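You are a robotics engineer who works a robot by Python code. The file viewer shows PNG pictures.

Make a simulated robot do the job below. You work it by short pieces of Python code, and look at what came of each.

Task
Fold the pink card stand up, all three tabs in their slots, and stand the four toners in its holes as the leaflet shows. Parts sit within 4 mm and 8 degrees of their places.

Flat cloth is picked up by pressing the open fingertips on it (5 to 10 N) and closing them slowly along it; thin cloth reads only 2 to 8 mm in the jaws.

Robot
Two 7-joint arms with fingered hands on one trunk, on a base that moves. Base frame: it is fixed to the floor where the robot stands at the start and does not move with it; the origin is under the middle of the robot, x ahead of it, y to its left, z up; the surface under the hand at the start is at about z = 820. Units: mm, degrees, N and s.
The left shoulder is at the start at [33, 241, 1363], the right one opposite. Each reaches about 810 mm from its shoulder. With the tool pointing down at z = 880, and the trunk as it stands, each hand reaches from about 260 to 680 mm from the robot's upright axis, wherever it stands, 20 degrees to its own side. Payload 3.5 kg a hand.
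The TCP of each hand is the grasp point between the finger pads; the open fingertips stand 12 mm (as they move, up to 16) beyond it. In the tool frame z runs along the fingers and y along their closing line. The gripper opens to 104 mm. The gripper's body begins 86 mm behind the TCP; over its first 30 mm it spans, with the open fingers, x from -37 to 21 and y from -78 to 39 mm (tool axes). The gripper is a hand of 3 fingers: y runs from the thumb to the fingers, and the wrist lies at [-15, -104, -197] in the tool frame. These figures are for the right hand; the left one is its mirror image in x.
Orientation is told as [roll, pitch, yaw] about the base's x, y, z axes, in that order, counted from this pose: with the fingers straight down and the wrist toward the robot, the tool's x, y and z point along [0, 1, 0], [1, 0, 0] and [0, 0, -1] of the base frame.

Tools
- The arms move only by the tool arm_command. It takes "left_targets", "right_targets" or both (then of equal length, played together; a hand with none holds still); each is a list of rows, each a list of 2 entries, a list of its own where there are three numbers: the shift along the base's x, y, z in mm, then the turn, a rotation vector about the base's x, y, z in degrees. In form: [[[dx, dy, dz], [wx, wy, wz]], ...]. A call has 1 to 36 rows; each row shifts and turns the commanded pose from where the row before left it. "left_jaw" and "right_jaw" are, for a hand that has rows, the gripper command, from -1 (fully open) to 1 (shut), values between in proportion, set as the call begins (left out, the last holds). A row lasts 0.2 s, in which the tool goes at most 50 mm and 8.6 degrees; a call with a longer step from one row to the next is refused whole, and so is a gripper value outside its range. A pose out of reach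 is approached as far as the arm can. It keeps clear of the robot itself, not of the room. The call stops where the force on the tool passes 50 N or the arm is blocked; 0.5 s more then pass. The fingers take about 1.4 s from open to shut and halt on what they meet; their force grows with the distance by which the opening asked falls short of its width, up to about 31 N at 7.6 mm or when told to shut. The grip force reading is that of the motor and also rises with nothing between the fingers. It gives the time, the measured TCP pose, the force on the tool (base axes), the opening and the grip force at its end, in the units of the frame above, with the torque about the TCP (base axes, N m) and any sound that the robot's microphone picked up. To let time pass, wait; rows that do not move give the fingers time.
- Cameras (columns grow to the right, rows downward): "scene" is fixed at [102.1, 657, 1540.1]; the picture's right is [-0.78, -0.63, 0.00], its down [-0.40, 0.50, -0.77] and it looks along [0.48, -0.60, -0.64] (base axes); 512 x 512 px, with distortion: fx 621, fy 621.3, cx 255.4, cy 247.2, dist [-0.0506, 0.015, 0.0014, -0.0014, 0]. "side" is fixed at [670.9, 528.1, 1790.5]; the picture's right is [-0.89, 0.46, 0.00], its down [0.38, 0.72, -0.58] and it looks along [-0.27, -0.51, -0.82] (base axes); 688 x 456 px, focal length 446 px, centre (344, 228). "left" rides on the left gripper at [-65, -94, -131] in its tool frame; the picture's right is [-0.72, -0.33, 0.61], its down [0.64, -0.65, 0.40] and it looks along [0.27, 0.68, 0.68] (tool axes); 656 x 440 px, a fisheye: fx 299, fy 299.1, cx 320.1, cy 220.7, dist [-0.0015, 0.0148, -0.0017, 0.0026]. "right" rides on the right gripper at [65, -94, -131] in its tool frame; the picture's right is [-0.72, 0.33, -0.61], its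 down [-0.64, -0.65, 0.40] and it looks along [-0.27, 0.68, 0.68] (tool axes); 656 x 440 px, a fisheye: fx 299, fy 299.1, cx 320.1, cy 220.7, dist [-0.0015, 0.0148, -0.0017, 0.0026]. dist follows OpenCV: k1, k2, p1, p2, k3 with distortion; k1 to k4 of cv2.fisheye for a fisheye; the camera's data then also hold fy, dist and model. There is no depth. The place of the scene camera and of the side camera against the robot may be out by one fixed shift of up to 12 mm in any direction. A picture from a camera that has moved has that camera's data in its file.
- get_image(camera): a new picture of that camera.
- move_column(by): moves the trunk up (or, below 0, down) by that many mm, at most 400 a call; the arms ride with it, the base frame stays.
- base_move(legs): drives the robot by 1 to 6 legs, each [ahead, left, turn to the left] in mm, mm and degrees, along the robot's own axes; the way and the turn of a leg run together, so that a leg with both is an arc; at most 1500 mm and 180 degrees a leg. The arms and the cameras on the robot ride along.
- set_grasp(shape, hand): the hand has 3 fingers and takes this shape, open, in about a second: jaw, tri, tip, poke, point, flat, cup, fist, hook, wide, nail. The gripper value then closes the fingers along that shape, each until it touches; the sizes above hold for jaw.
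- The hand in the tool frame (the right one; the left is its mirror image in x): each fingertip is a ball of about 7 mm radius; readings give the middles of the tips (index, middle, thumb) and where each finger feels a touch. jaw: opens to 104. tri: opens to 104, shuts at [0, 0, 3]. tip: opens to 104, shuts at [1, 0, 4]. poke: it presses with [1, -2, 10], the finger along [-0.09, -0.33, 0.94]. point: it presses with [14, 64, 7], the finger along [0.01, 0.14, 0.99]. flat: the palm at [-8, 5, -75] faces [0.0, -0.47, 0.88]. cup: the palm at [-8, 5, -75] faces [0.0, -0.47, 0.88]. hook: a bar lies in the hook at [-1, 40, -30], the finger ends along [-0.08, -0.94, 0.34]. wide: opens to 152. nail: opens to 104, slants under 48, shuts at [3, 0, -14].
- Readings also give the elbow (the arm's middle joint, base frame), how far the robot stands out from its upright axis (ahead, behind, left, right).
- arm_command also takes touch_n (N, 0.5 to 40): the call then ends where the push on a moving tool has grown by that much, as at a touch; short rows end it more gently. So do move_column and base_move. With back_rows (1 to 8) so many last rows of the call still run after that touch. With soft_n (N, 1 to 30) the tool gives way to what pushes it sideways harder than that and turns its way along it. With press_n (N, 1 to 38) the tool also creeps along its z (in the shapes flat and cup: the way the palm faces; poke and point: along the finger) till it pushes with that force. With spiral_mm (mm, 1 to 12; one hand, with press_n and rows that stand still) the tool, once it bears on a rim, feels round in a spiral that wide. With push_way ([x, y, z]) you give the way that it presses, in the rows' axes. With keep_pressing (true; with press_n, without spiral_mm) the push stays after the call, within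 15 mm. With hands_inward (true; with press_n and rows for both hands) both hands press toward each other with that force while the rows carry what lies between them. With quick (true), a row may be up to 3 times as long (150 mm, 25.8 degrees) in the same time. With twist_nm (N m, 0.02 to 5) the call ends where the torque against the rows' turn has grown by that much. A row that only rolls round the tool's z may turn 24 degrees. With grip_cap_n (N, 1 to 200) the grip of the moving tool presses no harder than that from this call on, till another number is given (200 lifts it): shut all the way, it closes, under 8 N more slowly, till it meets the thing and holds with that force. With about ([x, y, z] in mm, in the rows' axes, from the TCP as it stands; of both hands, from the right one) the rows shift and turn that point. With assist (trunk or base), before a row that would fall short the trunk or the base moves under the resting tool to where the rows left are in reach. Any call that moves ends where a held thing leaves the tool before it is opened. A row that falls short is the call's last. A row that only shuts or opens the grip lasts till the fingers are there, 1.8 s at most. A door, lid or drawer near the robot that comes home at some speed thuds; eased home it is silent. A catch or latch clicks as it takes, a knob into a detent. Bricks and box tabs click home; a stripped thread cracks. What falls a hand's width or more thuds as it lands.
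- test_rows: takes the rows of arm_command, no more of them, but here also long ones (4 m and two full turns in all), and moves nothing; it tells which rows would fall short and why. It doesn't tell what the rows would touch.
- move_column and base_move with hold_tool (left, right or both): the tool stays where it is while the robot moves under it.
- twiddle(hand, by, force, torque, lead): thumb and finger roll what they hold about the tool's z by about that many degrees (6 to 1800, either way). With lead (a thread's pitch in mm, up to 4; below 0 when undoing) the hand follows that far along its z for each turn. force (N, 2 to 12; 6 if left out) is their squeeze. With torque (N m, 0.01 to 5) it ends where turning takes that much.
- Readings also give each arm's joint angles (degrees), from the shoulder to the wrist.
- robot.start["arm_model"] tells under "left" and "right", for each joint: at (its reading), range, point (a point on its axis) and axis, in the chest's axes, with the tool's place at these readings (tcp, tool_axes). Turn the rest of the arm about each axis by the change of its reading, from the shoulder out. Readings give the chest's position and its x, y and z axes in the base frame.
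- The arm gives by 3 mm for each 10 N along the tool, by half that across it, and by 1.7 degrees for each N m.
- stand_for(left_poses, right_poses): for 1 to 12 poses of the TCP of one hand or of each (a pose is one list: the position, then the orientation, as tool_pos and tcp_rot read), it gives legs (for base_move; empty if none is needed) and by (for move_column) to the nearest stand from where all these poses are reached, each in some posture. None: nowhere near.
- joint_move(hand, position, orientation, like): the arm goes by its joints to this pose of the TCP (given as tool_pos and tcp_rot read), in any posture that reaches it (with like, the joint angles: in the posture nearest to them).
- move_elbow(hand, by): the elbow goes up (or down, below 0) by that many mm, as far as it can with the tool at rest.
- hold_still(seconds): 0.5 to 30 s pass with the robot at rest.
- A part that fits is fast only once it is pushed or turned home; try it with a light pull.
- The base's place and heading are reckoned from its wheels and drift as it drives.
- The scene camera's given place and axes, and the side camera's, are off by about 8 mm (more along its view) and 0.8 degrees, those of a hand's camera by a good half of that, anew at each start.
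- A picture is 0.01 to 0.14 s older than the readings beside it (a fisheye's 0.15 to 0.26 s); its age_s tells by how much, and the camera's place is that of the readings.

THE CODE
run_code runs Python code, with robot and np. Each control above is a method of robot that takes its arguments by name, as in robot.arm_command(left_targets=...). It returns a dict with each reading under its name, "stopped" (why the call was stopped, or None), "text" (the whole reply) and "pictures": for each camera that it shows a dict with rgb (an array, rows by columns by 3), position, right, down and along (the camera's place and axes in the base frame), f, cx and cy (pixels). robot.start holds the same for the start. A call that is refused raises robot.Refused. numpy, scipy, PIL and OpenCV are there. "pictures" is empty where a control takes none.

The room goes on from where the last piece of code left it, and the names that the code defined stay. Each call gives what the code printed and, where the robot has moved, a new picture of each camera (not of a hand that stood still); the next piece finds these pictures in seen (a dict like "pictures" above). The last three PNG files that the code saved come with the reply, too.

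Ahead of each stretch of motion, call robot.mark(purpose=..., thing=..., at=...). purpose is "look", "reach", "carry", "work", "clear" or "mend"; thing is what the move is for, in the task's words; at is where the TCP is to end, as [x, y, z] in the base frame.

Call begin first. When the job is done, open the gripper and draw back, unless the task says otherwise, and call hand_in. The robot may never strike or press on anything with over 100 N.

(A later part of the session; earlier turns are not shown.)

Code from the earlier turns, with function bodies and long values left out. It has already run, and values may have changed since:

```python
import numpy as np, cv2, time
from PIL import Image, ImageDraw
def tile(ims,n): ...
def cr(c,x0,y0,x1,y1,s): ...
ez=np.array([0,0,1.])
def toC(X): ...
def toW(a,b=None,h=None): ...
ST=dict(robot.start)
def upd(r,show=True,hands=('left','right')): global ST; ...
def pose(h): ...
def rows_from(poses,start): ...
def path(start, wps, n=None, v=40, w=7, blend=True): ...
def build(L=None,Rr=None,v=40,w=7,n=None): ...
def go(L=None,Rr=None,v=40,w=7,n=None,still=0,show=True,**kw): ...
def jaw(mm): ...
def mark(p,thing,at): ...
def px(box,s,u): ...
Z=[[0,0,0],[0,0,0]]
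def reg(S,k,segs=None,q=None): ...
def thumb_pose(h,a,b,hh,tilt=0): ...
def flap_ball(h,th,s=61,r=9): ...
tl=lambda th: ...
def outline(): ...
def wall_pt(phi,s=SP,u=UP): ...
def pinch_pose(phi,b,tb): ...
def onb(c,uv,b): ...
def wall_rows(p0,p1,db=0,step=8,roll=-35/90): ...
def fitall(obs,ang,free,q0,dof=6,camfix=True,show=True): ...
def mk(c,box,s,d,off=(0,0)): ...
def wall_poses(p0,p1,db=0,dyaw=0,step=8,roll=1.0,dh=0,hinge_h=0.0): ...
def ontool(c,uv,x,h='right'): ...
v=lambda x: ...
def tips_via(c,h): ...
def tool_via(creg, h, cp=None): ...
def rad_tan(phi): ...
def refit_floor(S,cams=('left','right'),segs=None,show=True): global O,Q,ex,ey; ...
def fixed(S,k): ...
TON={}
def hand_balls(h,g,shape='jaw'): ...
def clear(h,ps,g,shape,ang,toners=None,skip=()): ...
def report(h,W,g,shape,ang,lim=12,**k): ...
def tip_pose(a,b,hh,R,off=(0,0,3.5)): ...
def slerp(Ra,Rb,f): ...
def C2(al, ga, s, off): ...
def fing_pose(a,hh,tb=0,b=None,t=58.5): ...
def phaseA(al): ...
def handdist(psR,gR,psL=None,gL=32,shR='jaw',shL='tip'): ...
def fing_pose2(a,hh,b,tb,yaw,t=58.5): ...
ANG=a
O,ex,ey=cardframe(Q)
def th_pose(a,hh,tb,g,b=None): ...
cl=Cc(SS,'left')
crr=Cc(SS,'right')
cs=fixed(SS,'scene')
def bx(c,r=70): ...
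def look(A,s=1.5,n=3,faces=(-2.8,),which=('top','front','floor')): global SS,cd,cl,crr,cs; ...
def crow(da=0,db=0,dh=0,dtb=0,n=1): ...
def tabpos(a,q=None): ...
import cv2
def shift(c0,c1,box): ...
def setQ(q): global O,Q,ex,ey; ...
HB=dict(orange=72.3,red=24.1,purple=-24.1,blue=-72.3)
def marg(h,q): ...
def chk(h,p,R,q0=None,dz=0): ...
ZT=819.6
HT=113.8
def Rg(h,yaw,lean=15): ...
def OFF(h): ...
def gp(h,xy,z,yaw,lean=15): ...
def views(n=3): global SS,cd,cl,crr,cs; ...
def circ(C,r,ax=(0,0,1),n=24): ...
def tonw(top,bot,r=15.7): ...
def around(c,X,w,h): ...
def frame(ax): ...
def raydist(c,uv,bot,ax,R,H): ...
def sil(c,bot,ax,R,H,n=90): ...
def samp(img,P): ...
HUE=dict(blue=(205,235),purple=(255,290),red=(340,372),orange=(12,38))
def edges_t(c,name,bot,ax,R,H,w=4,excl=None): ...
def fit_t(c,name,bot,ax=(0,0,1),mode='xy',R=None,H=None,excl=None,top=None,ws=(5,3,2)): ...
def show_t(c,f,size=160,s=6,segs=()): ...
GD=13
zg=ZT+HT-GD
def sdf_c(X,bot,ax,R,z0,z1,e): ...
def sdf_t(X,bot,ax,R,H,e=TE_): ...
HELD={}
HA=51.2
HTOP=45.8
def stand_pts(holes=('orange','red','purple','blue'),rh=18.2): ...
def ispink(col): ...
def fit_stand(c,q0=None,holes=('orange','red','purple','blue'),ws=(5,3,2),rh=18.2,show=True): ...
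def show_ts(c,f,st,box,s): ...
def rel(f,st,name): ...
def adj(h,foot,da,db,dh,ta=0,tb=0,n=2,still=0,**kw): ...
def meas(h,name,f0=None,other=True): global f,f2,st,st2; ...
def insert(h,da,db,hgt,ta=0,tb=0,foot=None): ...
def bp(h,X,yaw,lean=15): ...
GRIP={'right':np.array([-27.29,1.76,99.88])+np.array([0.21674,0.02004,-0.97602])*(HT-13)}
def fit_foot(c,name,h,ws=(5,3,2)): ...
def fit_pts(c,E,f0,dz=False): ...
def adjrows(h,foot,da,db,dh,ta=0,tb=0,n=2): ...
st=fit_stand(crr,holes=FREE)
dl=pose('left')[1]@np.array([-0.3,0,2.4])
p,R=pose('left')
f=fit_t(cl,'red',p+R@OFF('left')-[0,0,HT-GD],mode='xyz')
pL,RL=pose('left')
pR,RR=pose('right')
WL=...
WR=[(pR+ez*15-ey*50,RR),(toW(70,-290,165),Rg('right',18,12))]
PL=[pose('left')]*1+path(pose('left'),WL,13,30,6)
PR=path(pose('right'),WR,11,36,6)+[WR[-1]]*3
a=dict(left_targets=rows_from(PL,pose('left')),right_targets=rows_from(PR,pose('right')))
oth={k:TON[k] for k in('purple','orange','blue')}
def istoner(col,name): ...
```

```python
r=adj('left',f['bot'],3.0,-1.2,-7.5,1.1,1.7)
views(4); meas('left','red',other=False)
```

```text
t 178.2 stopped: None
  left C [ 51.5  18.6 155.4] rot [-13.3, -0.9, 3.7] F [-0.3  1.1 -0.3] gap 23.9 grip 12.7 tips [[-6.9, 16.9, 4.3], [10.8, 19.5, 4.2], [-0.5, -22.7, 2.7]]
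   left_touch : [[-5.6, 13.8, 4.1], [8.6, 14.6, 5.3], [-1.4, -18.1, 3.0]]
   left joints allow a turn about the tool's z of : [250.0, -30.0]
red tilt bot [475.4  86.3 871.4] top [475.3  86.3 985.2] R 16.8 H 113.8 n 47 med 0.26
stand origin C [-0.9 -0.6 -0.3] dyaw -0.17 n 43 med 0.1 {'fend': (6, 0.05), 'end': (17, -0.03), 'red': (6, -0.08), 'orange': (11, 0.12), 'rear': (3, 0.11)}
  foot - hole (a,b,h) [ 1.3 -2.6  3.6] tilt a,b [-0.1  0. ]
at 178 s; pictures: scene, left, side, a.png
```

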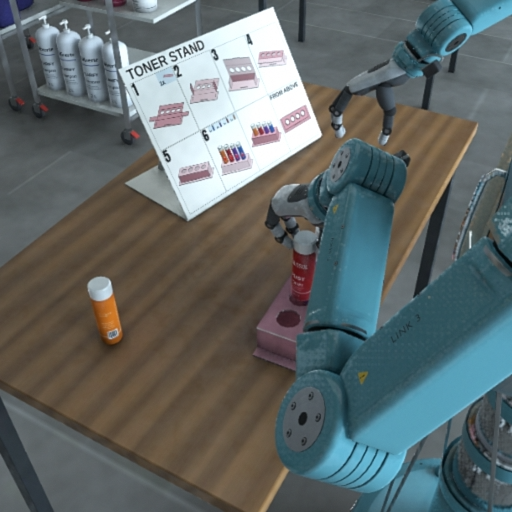

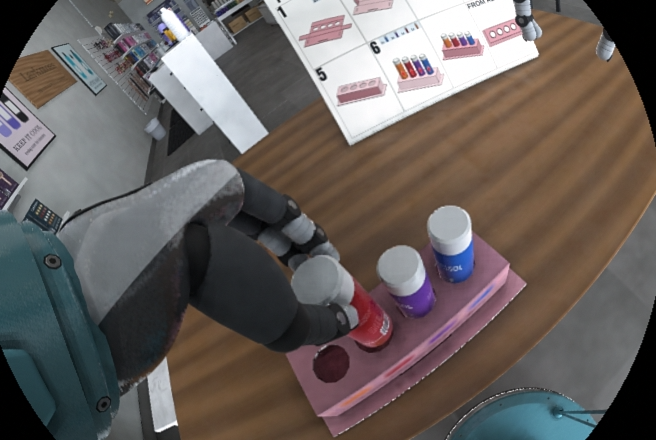

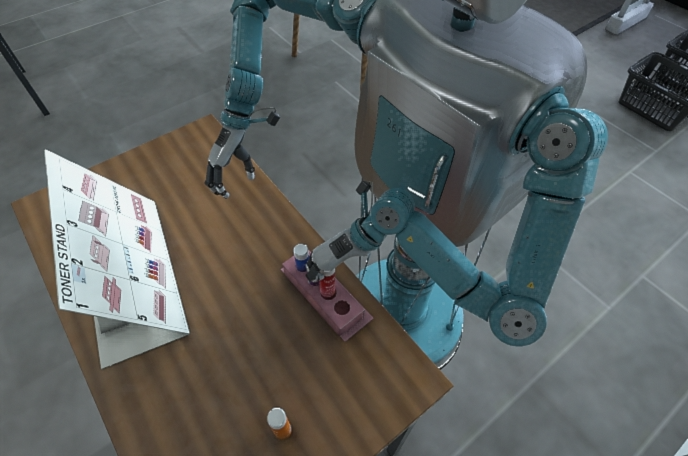

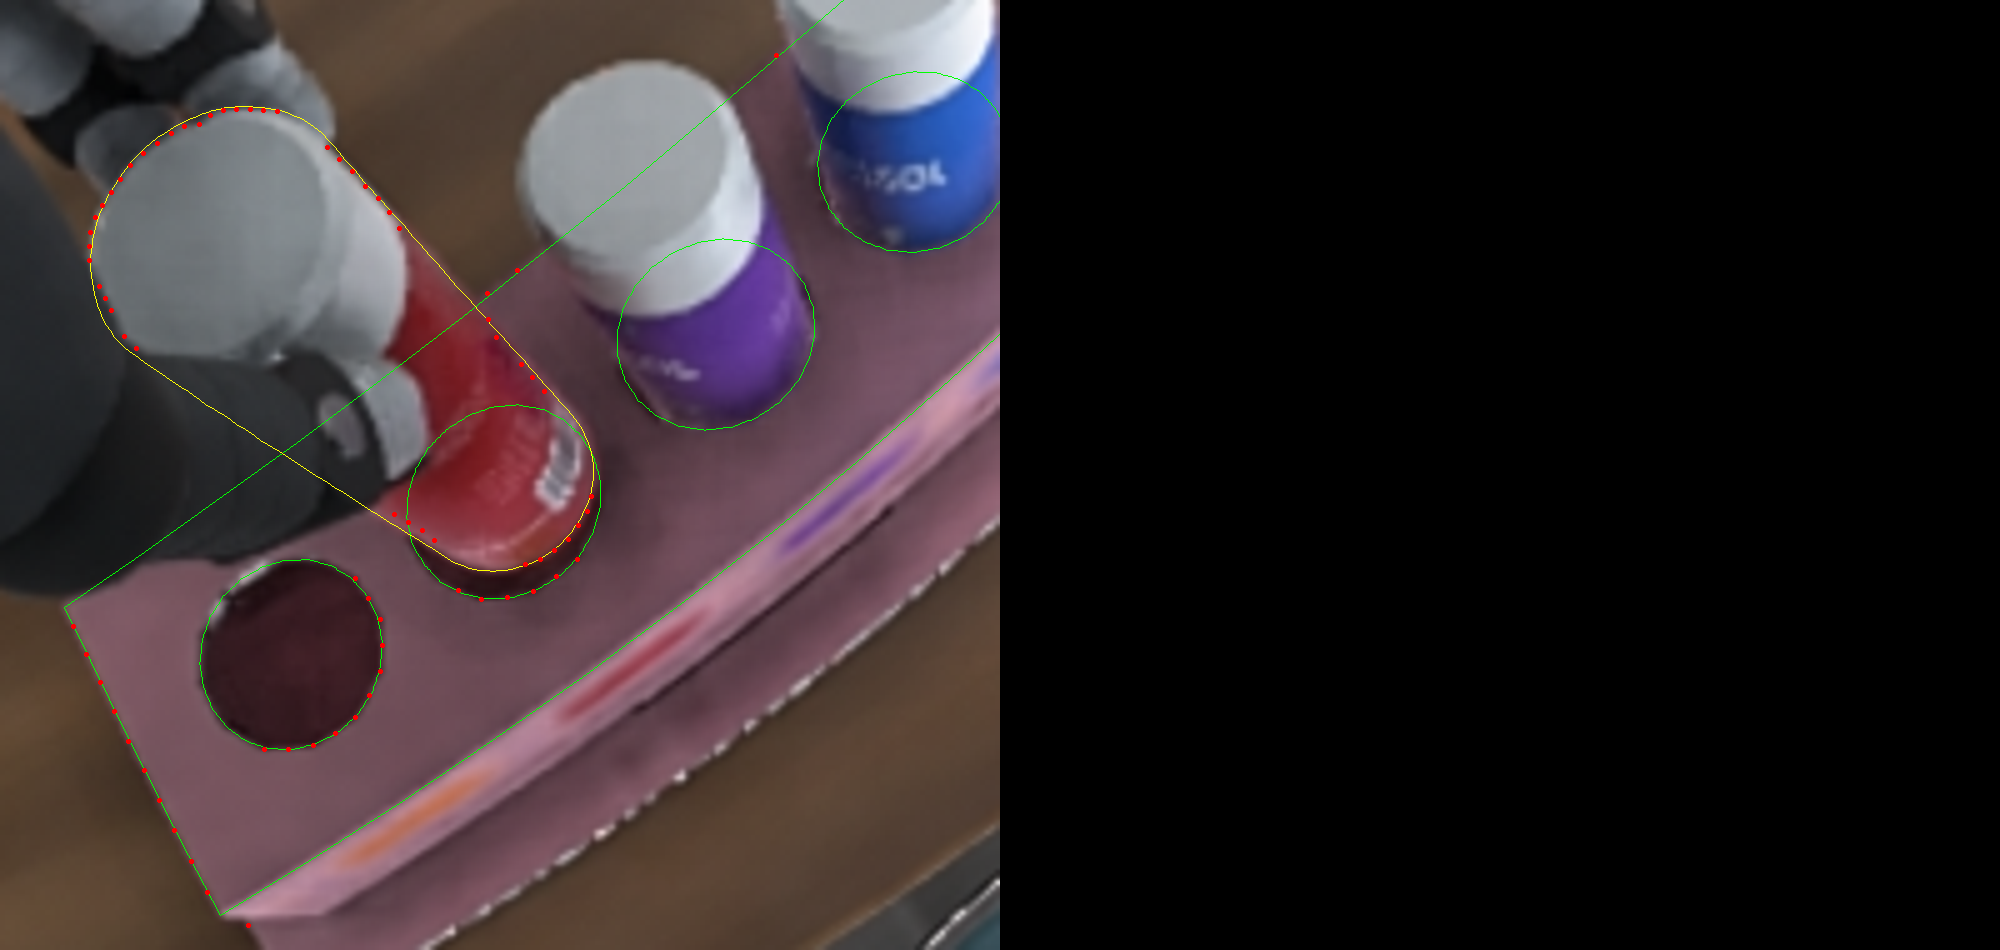

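```python
views(3); meas('left','red',other=False)
d=f['bot']-st['W']([HA,HB['red'],HTOP]); da=-(d@ex-0.7); db=-(d@ey-0.2); print(da,db)
if abs(da+0.6)<1 and abs(db-2.8)<1:
    r=insert('left',da,db-0.2,5.5); views(3); cr(cl,260,190,540,440,4).save('a.png')
```

```text
red tilt bot [475.1  87.2 871.4] top [475.3  86.2 985.2] R 16.8 H 113.8 n 49 med 0.29
stand origin C [-1.  -0.6 -0.3] dyaw -0.17 n 43 med 0.11 {'fend': (6, 0.07), 'end': (17, -0.04), 'red': (6, -0.08), 'orange': (11, 0.1), 'rear': (3, 0.11)}
  foot - hole (a,b,h) [ 1.2 -1.6  3.6] tilt a,b [-0.  -0.5]
-0.520752513558818 1.8120497043539001
t 181.8 stopped: stopped in row 15 (left hand): the force on the tool changed by as much as was asked; the commanded pose now lies on the row's line, as far along as the tool got
  left C [ 49.6  20.5 103.1] rot [-13.3, -0.8, 3.7] F [ 0.3 -1.   1.7] gap 23.8 grip 11.7 tips [[-6.9, 16.9, 4.3], [10.8, 19.5, 4.2], [-1.3, -23.4, 2.4]]
   left_touch : [[-4.4, 13.5, 3.1], [9.3, 14.5, 5.4], [-0.6, -18.4, 2.1]]
   left joints allow a turn about the tool's z of : [250.0, -50.0]
   stopped in row 15 (left hand) : the force on the tool changed by as much as was asked; the commanded pose now lies on the row's line, as far along as the tool got
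went down 52.3 of 51.3
at 182 s; pictures: scene, left, side, a.png
```

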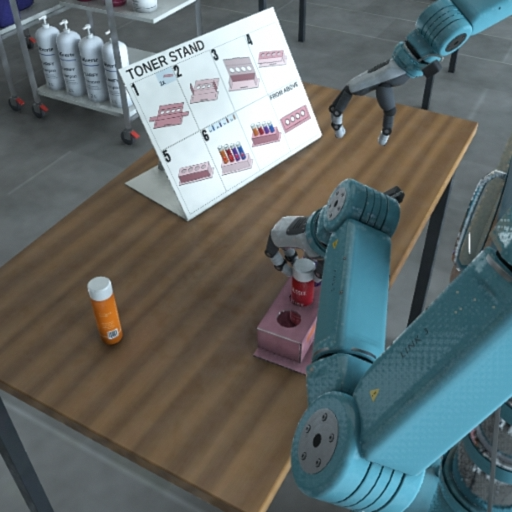

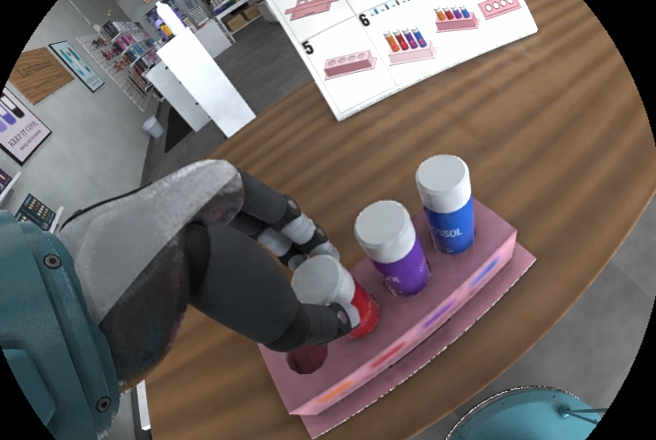

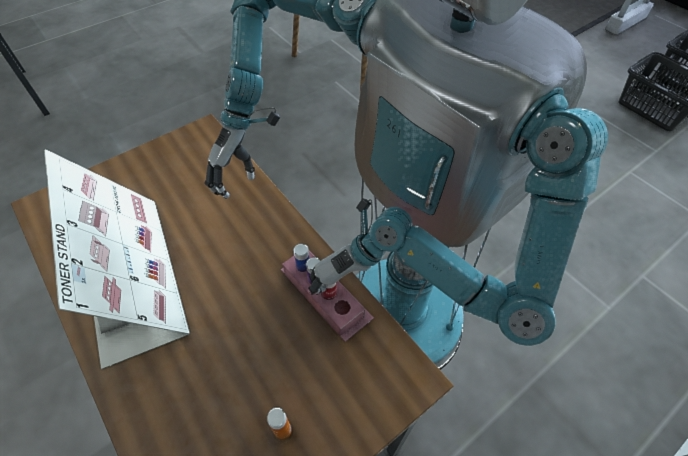

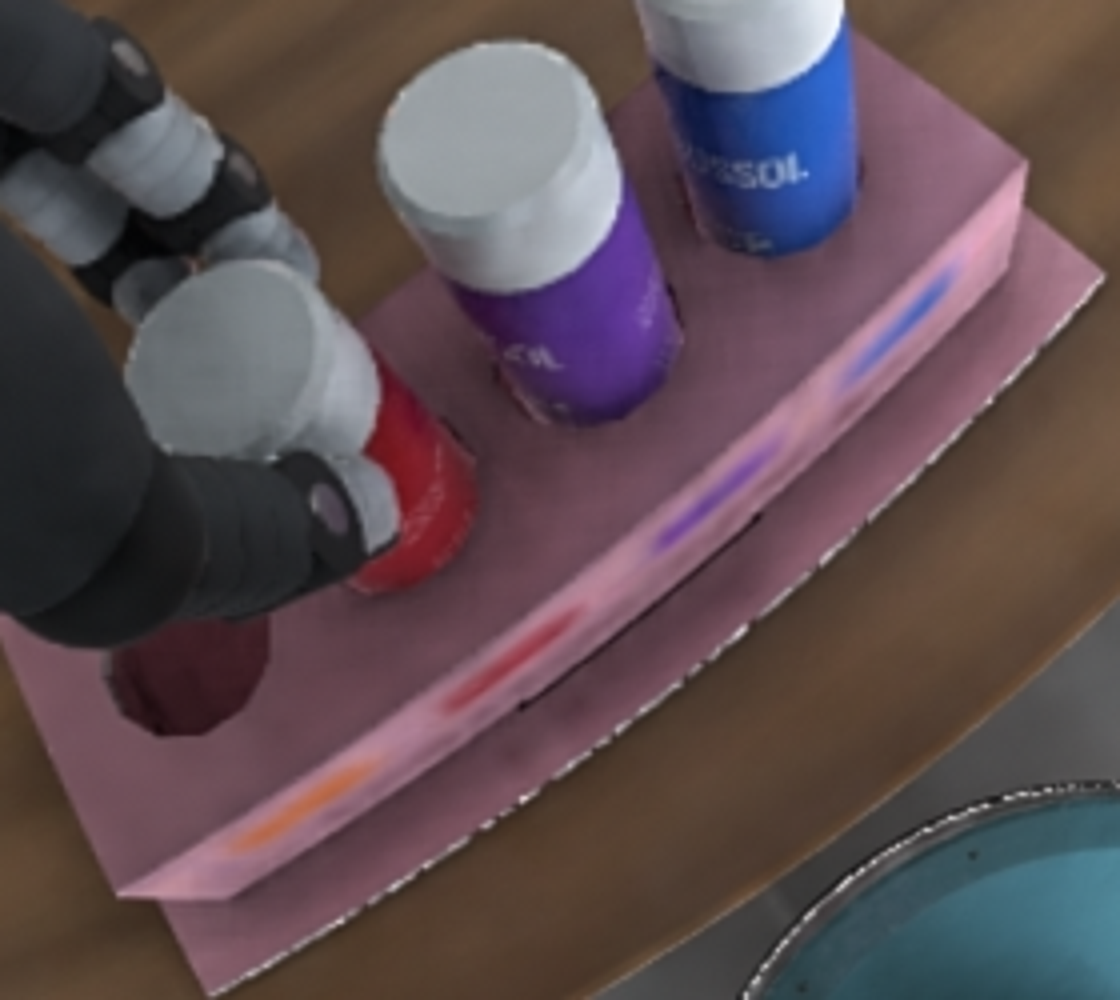

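```python
TON['red']=toW(HA,HB['red'],HT); FREE=['orange']
pL,RL=pose('left'); YO=14
WL=[(pL+ez*38,RL),(pL+ez*52+ey*35+ex*30,RL),gp('left',TON['orange'][:2]+[-45,-45],zg+54,YO),gp('left',TON['orange'],zg+36,YO)]
PL=[pose('left')]*3+path(pose('left'),WL,13,36,6); a=dict(left_targets=rows_from(PL,pose('left')))
cle=[round(min(clear('left',x,62,'jaw',ANG,TON).values())) for x in PL]; print(cle)
t1=robot.test_rows(**a)['text']; t2=robot.test_rows(**build(WL+[gp('left',TON['orange'],zg,YO)],None))['text']; print(t1[:60],t2[:60])
if t1.startswith('every') and t2.startswith('every') and min(cle)>8:
    mark('reach','orange toner',WL[-1][0])
    r=upd(robot.arm_command(**a,left_jaw=jaw(62)),hands=('left',))
    views(3)
    fo=fit_t(cl,'orange',np.r_[TON['orange'][:2],ZT],mode='xy'); fo2=fit_t(cl,'orange',fo['bot'],mode='xyz'); show_t(cl,fo2).save('a.png')
```

```text
[15, 15, 15, 15, 24, 27, 37, 49, 71, 98, 72, 47, 32, 23, 19, 23]
every row is in reach
left fingertips at the last pose, as n every row is in reach
left fingertips at the last pose, as n
t 186.5 stopped: None
  left C [303.7 180.8 139.7] rot [-14.7, 0.1, 14.2] F [0.5 0.5 0.1] gap 63.6 grip 0.1 tips [[-5.6, 38.2, 5.1], [11.1, 37.6, 3.6], [0.0, -39.0, 2.9]]
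   left joints allow a turn about the tool's z of : [70.0, -90.0]
orange xy bot [684.4 300.4 819.6] top [684.4 300.4 933.4] R 16.8 H 113.8 n 55 med 0.12
orange xyz bot [682.7 299.4 822.6] top [682.7 299.4 936.4] R 16.8 H 113.8 n 59 med 0.1
at 186 s; pictures: scene, left, side, a.png
```

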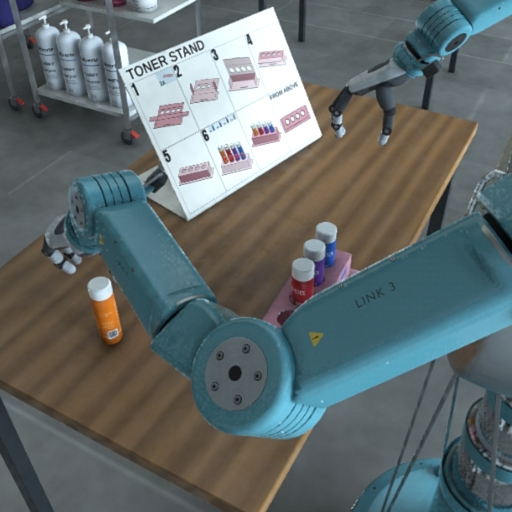

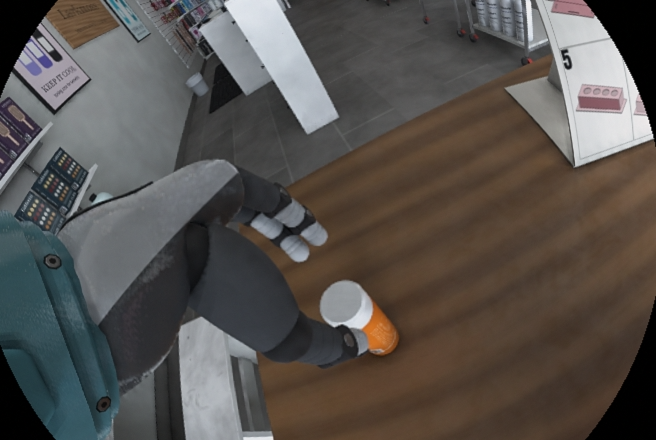

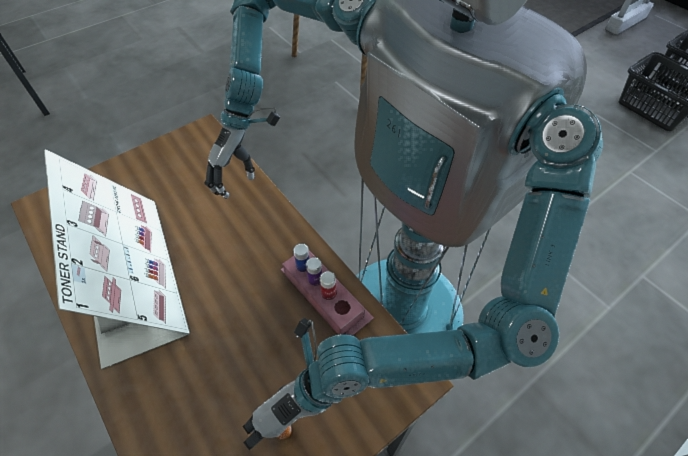

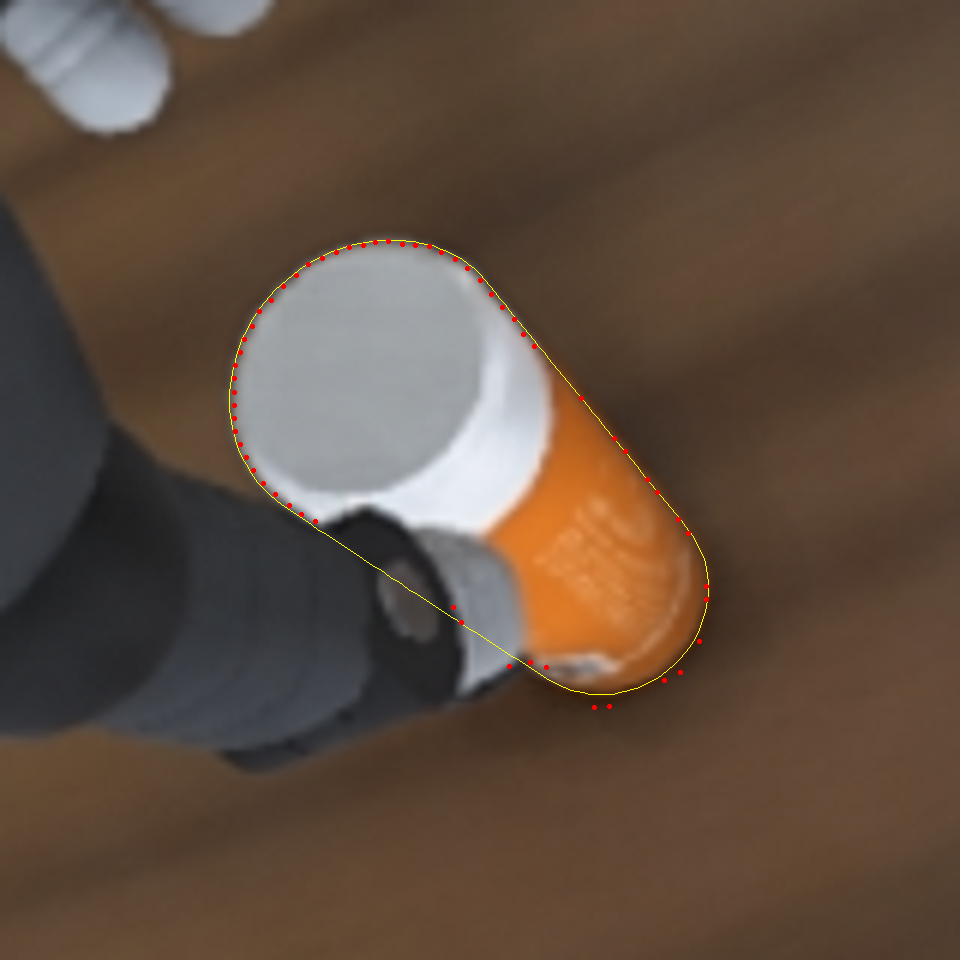

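```python
TON['orange']=np.r_[(fo['bot'][:2]*2+fo2['bot'][:2])/3,ZT+HT]; GL=gp('left',TON['orange'],zg-1,YO)
mark('reach','orange toner',GL[0])
r=go([GL],None,n=4)
views(2)
def istoner(col,name):
    hsv=cv2.cvtColor(np.clip(col,0,255).astype(np.float32).reshape(-1,1,3)/255,cv2.COLOR_RGB2HSV)[:,0]; h=hsv[:,0]; lo,hi=HUE[name]
    body=(((h>lo)&(h<hi))|((h+360>lo)&(h+360<hi)))&(hsv[:,1]>(0.52 if name in('red','orange') else 0.25)); cap=(hsv[:,1]<0.16)&(hsv[:,2]>0.42)
    if name in('red','orange'): body&=hsv[:,2]>.42
    return body,cap
HUE['orange']=(5,38)
fo=fit_t(cl,'orange',np.r_[TON['orange'][:2],ZT],mode='xyz'); p,R=pose('left'); axl=(fo['bot']+[0,0,HT-GD]-p)@R; print('axis in tool',np.round(axl,1),OFF('left'))
d=axl-np.array([2.2,0.8,4.0])
if np.abs(d).max()<5:
    r=upd(robot.arm_command(left_targets=[[v(R@d),[0,0,0]]]+[Z]*4,left_jaw=1.0,grip_cap_n=7.5),hands=('left',))
    views(3)
    p,R=pose('left'); f=fit_t(cl,'orange',p+R@OFF('left')-[0,0,HT-GD],mode='xyz'); HELD['left']=((f['bot']-p)@R,f['ax']@R); print(HELD['left'])
    show_t(cl,f).save('a.png')
    pL,RL=pose('left')
    WL=[(pL+ez*25,RL),bp('left',toW(220,160,HTOP+20),12),bp('left',toW(80,90,HTOP+20),8),bp('left',toW(HA+1.5,HB['orange'],HTOP+6),6)]
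    PL=[pose('left')]*1+path(pose('left'),WL,13,30,6); a=dict(left_targets=rows_from(PL,pose('left')))
    oth={k:TON[k] for k in('purple','red','blue')}
    print([round(min(clear('left',x,26,'jaw',ANG,oth).values())) for x in PL])
    print([tuple(np.round(toC(x[0]+x[1]@HELD['left'][0])).astype(int).tolist()) for x in PL])
    print(robot.test_rows(**a)['text'][:60]); print(robot.test_rows(**build(WL+[bp('left',toW(HA,HB['orange'],0),6)],None))['text'][:200])
```

```text
t 187.7 stopped: None
  left C [299.5 182.8 101.4] rot [-15.2, -0.2, 14.2] F [-0.2  0.   0.1] gap 63.6 grip 0.1 tips [[-5.6, 38.2, 5.1], [11.1, 37.6, 3.6], [0.0, -39.0, 2.9]]
   left joints allow a turn about the tool's z of : [60.0, -90.0]
orange xyz bot [683.3 299.  820.5] top [683.3 299.  934.3] R 16.8 H 113.8 n 78 med 0.17
axis in tool [-0.2  2.1  2.5] [2.2 0.8 3.5]
t 189.2 stopped: None
  left C [301.8 181.9 103.3] rot [-15.2, -0.2, 14.2] F [0.7 1.4 1.3] gap 25.4 grip 0.8 tips [[-5.5, 20.2, 4.7], [10.7, 17.7, 5.0], [-0.1, -25.3, 3.8]]
   left_mean force : [0.03, 0.1, -0.03]
   left_touch : [[-3.7, 14.9, 3.1], [7.6, 12.8, 6.0], [-0.4, -19.3, 3.4]]
   right_mean force : [-0.13, -0.08, 0.02]
   left joints allow a turn about the tool's z of : [60.0, -90.0]
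orange xyz bot [685.8 300.  817.9] top [685.8 300.  931.7] R 16.8 H 113.8 n 70 med 0.25
(array([ 28.76244963,   2.02162359, 103.78796798]), array([-0.26218758,  0.00349065, -0.96501062]))
[92, 107, 121, 132, 144, 158, 153, 136, 115, 94, 78, 67, 56, 44]
[(304, 182, -4), (304, 182, 10), (296, 180, 25), (276, 175, 36), (254, 169, 48), (229, 162, 61), (203, 151, 66), (176, 138, 66), (149, 125, 66), (124, 112, 66), (100, 100, 66), (79, 89, 65), (64, 80, 58), (53, 72, 52)]
every row is in reach
left fingertips at the last pose, as n
every row is in reach
left fingertips at the last pose, as now bent (base frame): [[481.0, 130.0, 926.0], [477.0, 146.0, 922.0], [436.0, 131.0, 925.0]]
at 189 s; pictures: scene, left, side, a.png
```

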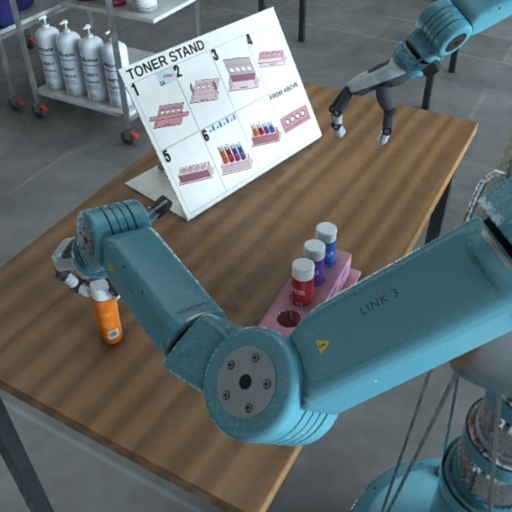

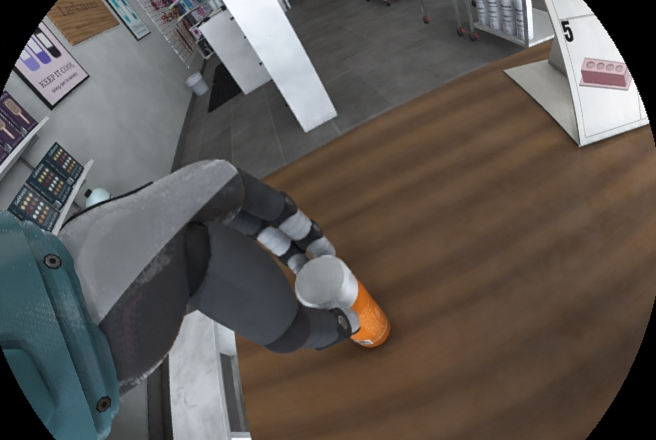

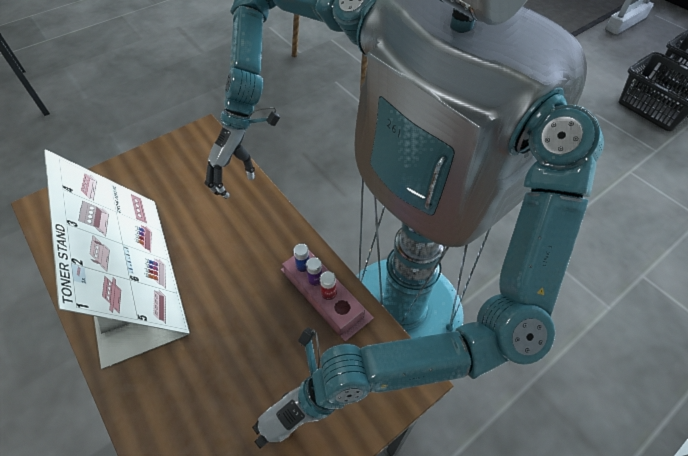

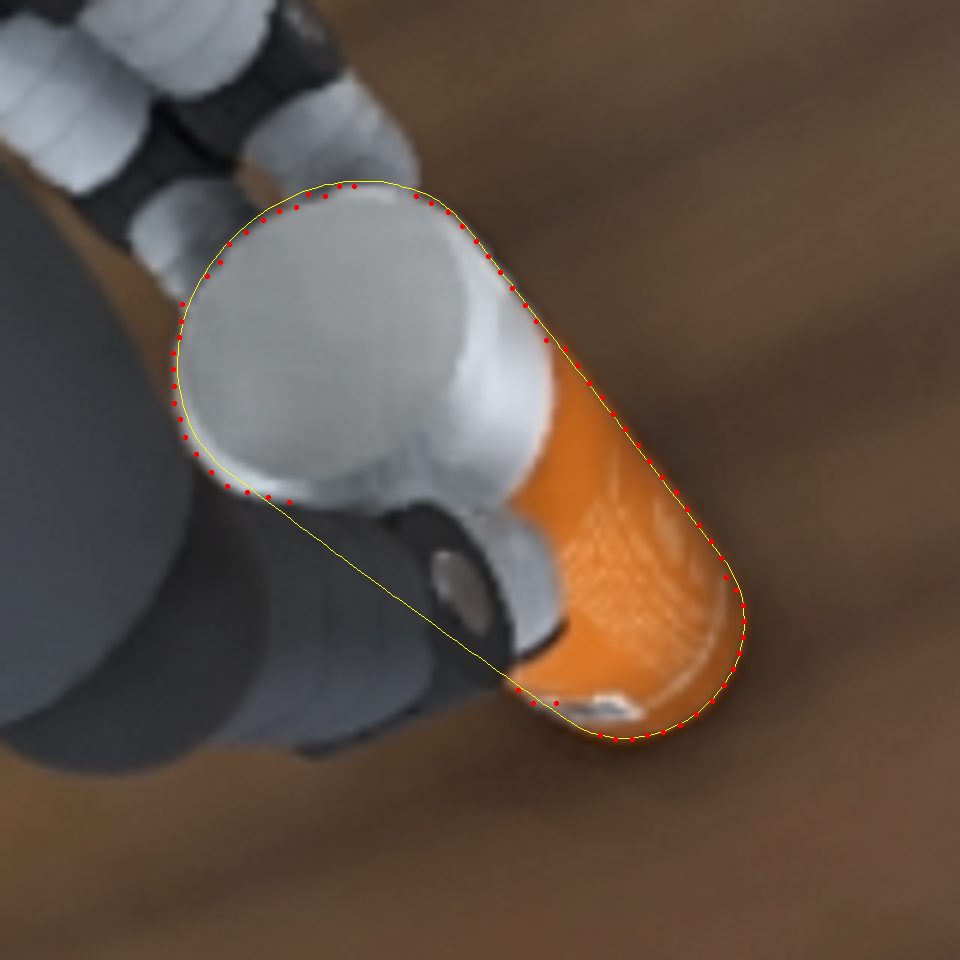

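```python
mark('carry','orange toner',WL[-1][0])
r=upd(robot.arm_command(left_targets=[Z]+a['left_targets'],left_jaw=1.0,grip_cap_n=12),hands=('left',))
views(2); views(4); meas('left','orange',other=False)
```

```text
t 192.7 stopped: None
  left C [ 51.3  70.8 158.5] rot [-15.3, -0.1, 6.0] F [ 0.1  0.8 -0.9] gap 24.6 grip 11.7 tips [[-6.2, 18.1, 4.3], [11.7, 17.1, 3.5], [0.1, -24.1, 3.1]]
   left_touch : [[-4.4, 13.7, 3.8], [8.4, 13.6, 4.1], [0.1, -18.8, 3.0]]
   left joints allow a turn about the tool's z of : [250.0, -30.0]
orange tilt bot [469.  132.9 873.4] top [462.3 137.3 986.9] R 16.8 H 113.8 n 63 med 0.27
stand origin C [-0.8  0.1 -0.9] dyaw 0.04 n 25 med 0.09 {'rear': (3, -0.04), 'fend': (12, 0.0), 'end': (5, 0.01), 'orange': (5, -0.11)}
  foot - hole (a,b,h) [ 5.4 -4.8  6.1] tilt a,b [-2.8  2.9]
at 193 s; pictures: scene, left, side, a.png
```

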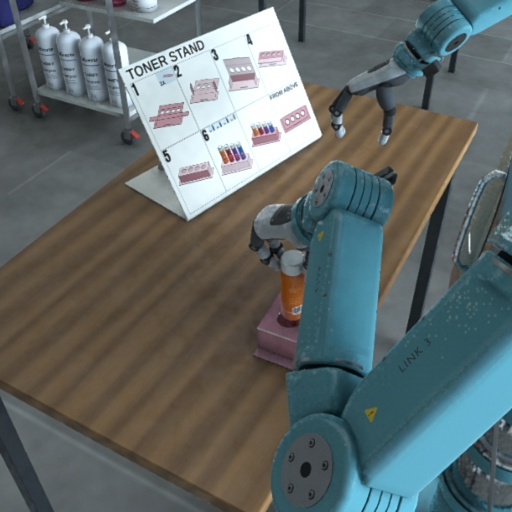

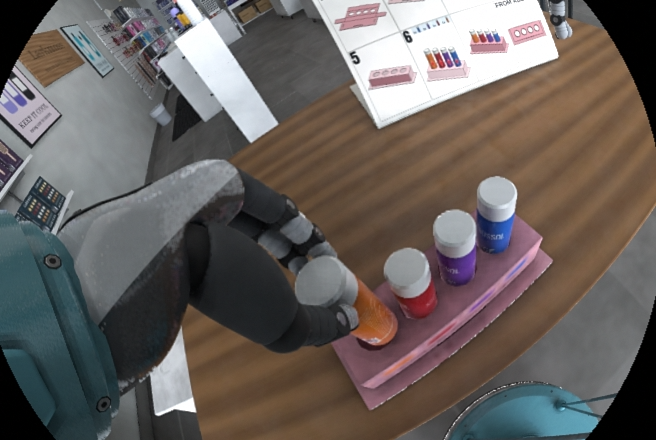

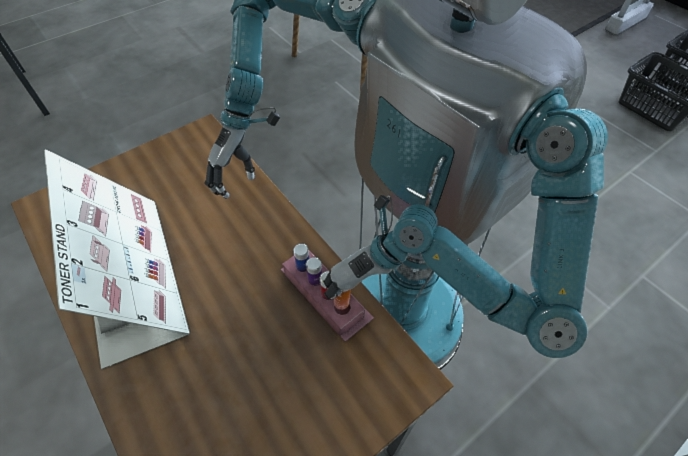

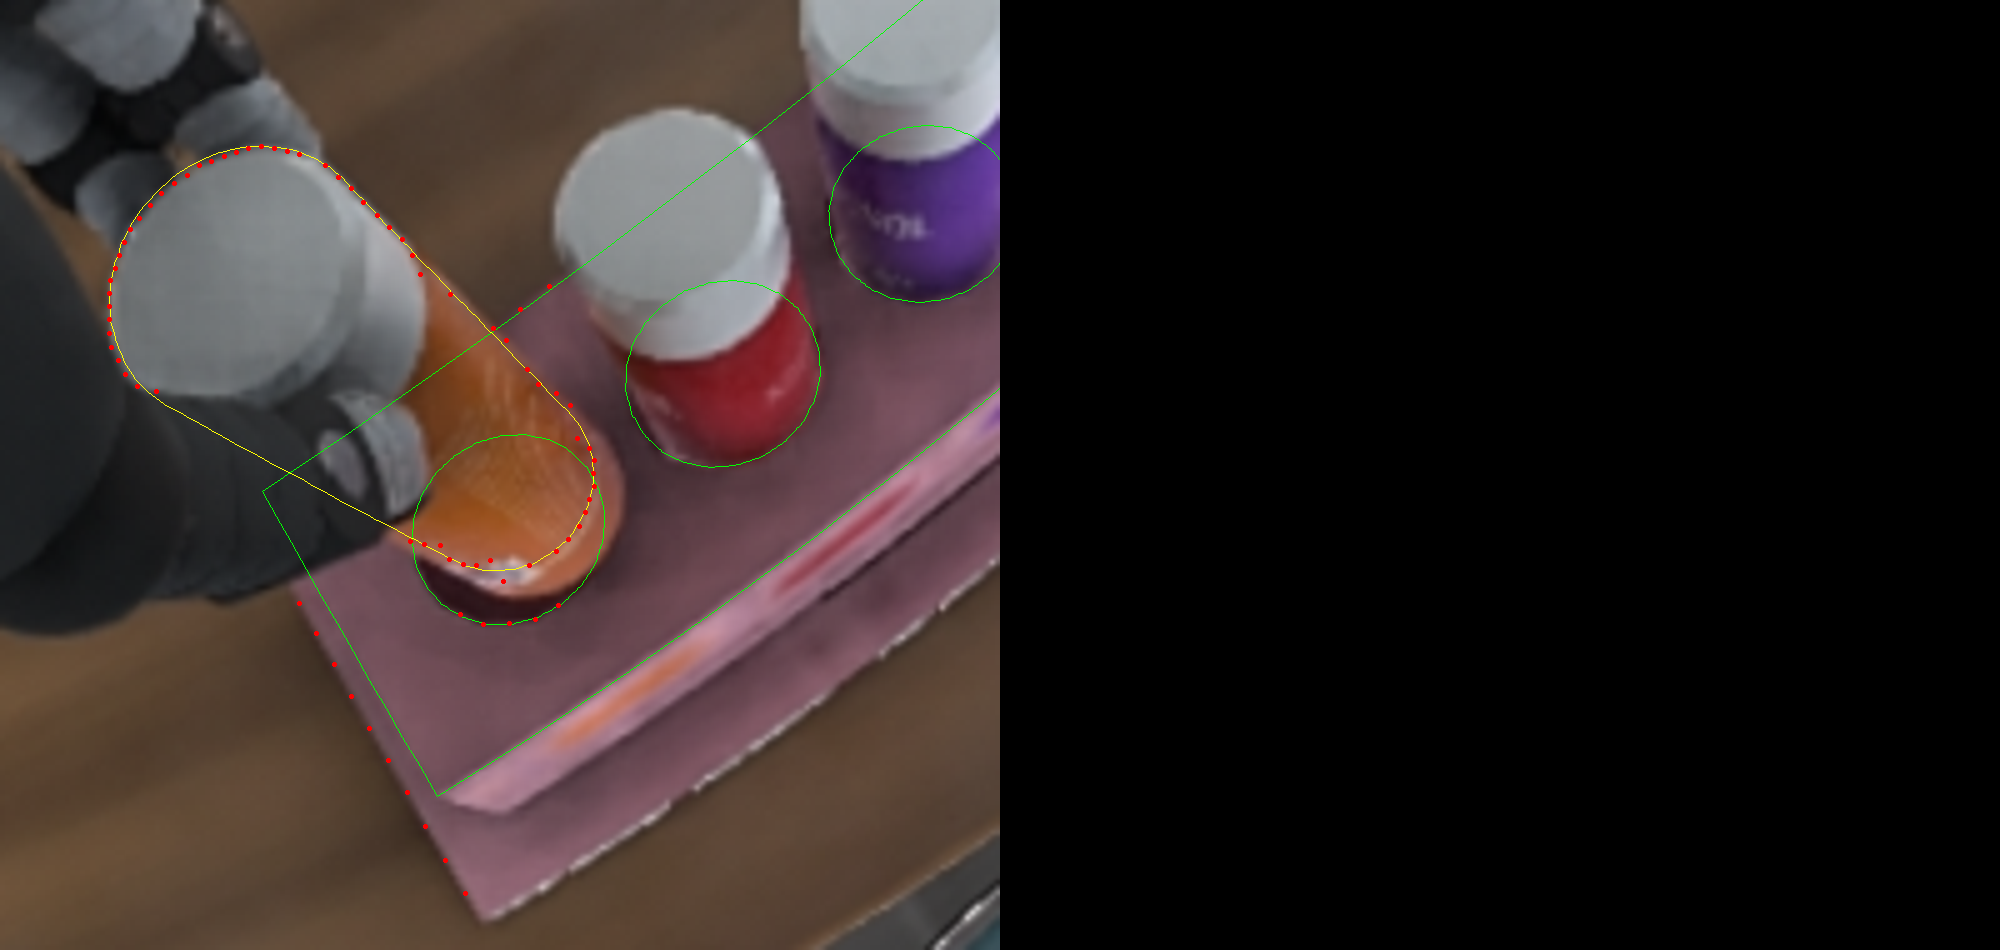

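```python
bxx=(335,290,410,360); im=np.asarray(cr(cl,*bxx,14)).astype(float); im=np.clip((im-15)*255/190,0,255).astype(np.uint8); Image.fromarray(im).save('a.png')
```

```text
at 193 s; pictures: a.png
```

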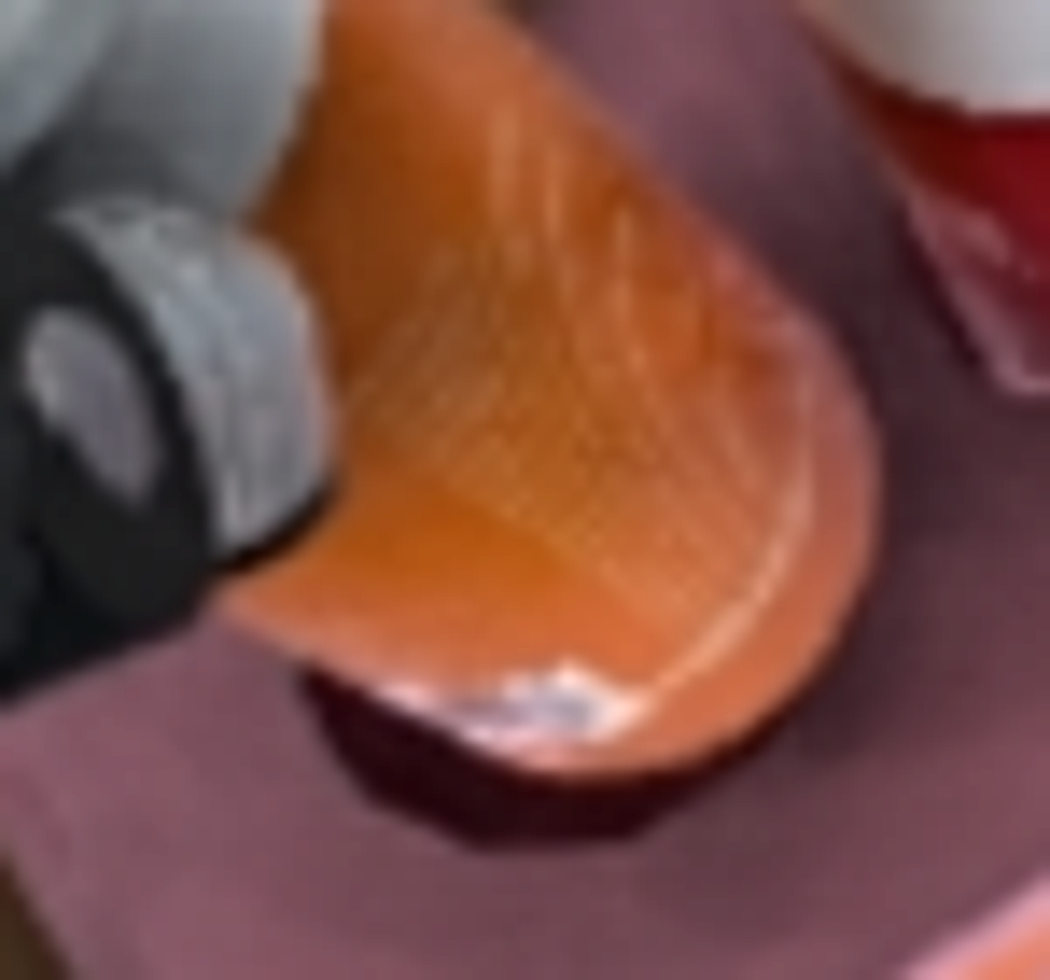

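```python
man=[(230,622),(310,662),(390,706),(470,750),(540,777),(610,781),(690,765),(760,718),(815,655),(858,580),(879,500),(876,430),(845,360),(790,295),(700,205),(600,105)]
EF=np.array([px(bxx,14,u) for u in man]); Ecap=f['E'][f['E'][:,1]<300]; Ecap=Ecap[Ecap[:,0]<358]; Eall=np.r_[EF,EF,Ecap]; ECAP=Ecap
p,R=pose('left')
for dz in(True,False):
    g=fit_pts(cl,Eall,f,dz); rel(g,st,'orange'); print(' grip pt',np.round((g['bot']+g['ax']*(HT-13)-p)@R,1),'foot',np.round((g['bot']-p)@R,1))
HELD['left']=((g['bot']-p)@R,g['ax']@R)
f4=fit_t(cs,'orange',g['bot'],g['ax'],mode='tilt'); print(np.round(np.degrees([f4['ax']@ex,f4['ax']@ey]),1))
show_ts(cl,g,st,around(cl,g['bot'],200,190),5).save('a.png')
```

```text
med 0.14
  foot - hole (a,b,h) [-4.  -6.8 13.5] tilt a,b [-1.   3.6]
 grip pt [ 0.1 -6.8 -0.6] foot [20.9 -4.5 98.1]
med 0.28
  foot - hole (a,b,h) [-2.  -6.1  6.1] tilt a,b [1.4 3.7]
 grip pt [ 3.7 -0.9  6.1] foot [ 23.7  -2.7 104.9]
orange tilt bot [465.6 128.  873.2] top [462.6 130.5 986.9] R 16.8 H 113.8 n 44 med 0.4
[-1.2  1.5]
at 193 s; pictures: a.png
```

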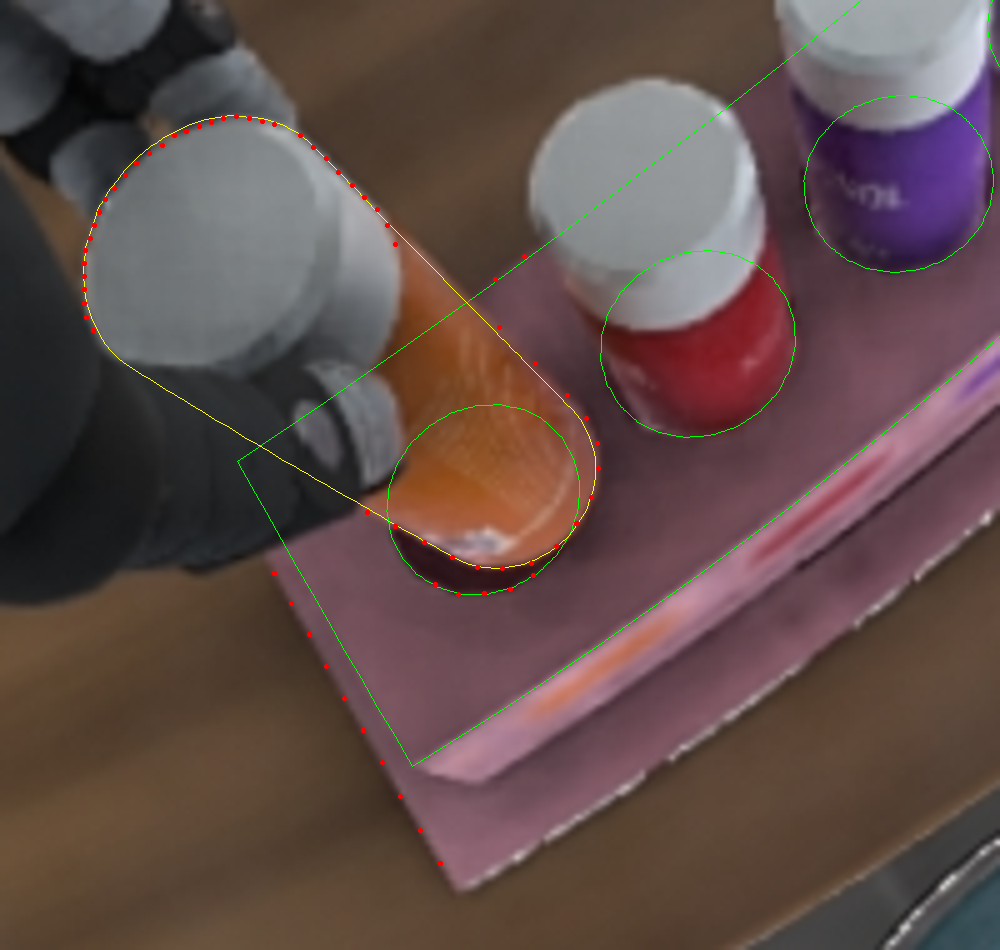

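```python
cl_prev=cl
r=adj('left',g['bot'],2.1,6.1,-2,1.0,3.5,n=3)
views(2); views(4)
print('foot moved in the picture by',shift(cl_prev,cl,(368,316,391,341)))
p,R=pose('left'); f0=dict(bot=p+R@HELD['left'][0],ax=R@HELD['left'][1]); sh=shift(cl_prev,cl,(368,316,391,341))
g=fit_pts(cl,np.r_[EF+sh,EF+sh,ECAP],f0); st=fit_stand(cl,holes=FREE); rel(g,st,'orange')
show_ts(cl,g,st,around(cl,g['bot'],200,190),5).save('a.png')
```

```text
t 193.5 stopped: None
  left C [ 50.9  71.  157. ] rot [-11.8, -0.8, 6.0] F [ 0.3  0.  -0.4] gap 24.3 grip 11.9 tips [[-6.2, 18.1, 4.3], [11.7, 17.1, 3.5], [0.1, -24.1, 3.1]]
   left_touch : [[-3.3, 15.4, 4.1], [8.0, 12.2, 5.1], [-0.4, -19.1, 3.5]]
   left joints allow a turn about the tool's z of : [260.0, -30.0]
foot moved in the picture by [ 0.05 -0.17]
med 0.25
stand origin C [-0.3  0.5 -1.7] dyaw -0.01 n 27 med 0.23 {'rear': (4, -0.01), 'fend': (13, -0.0), 'end': (5, -0.03), 'orange': (5, 0.12)}
  foot - hole (a,b,h) [-0.7 -1.1  5.4] tilt a,b [-0.3  0.5]
at 194 s; pictures: scene, left, side, a.png
```

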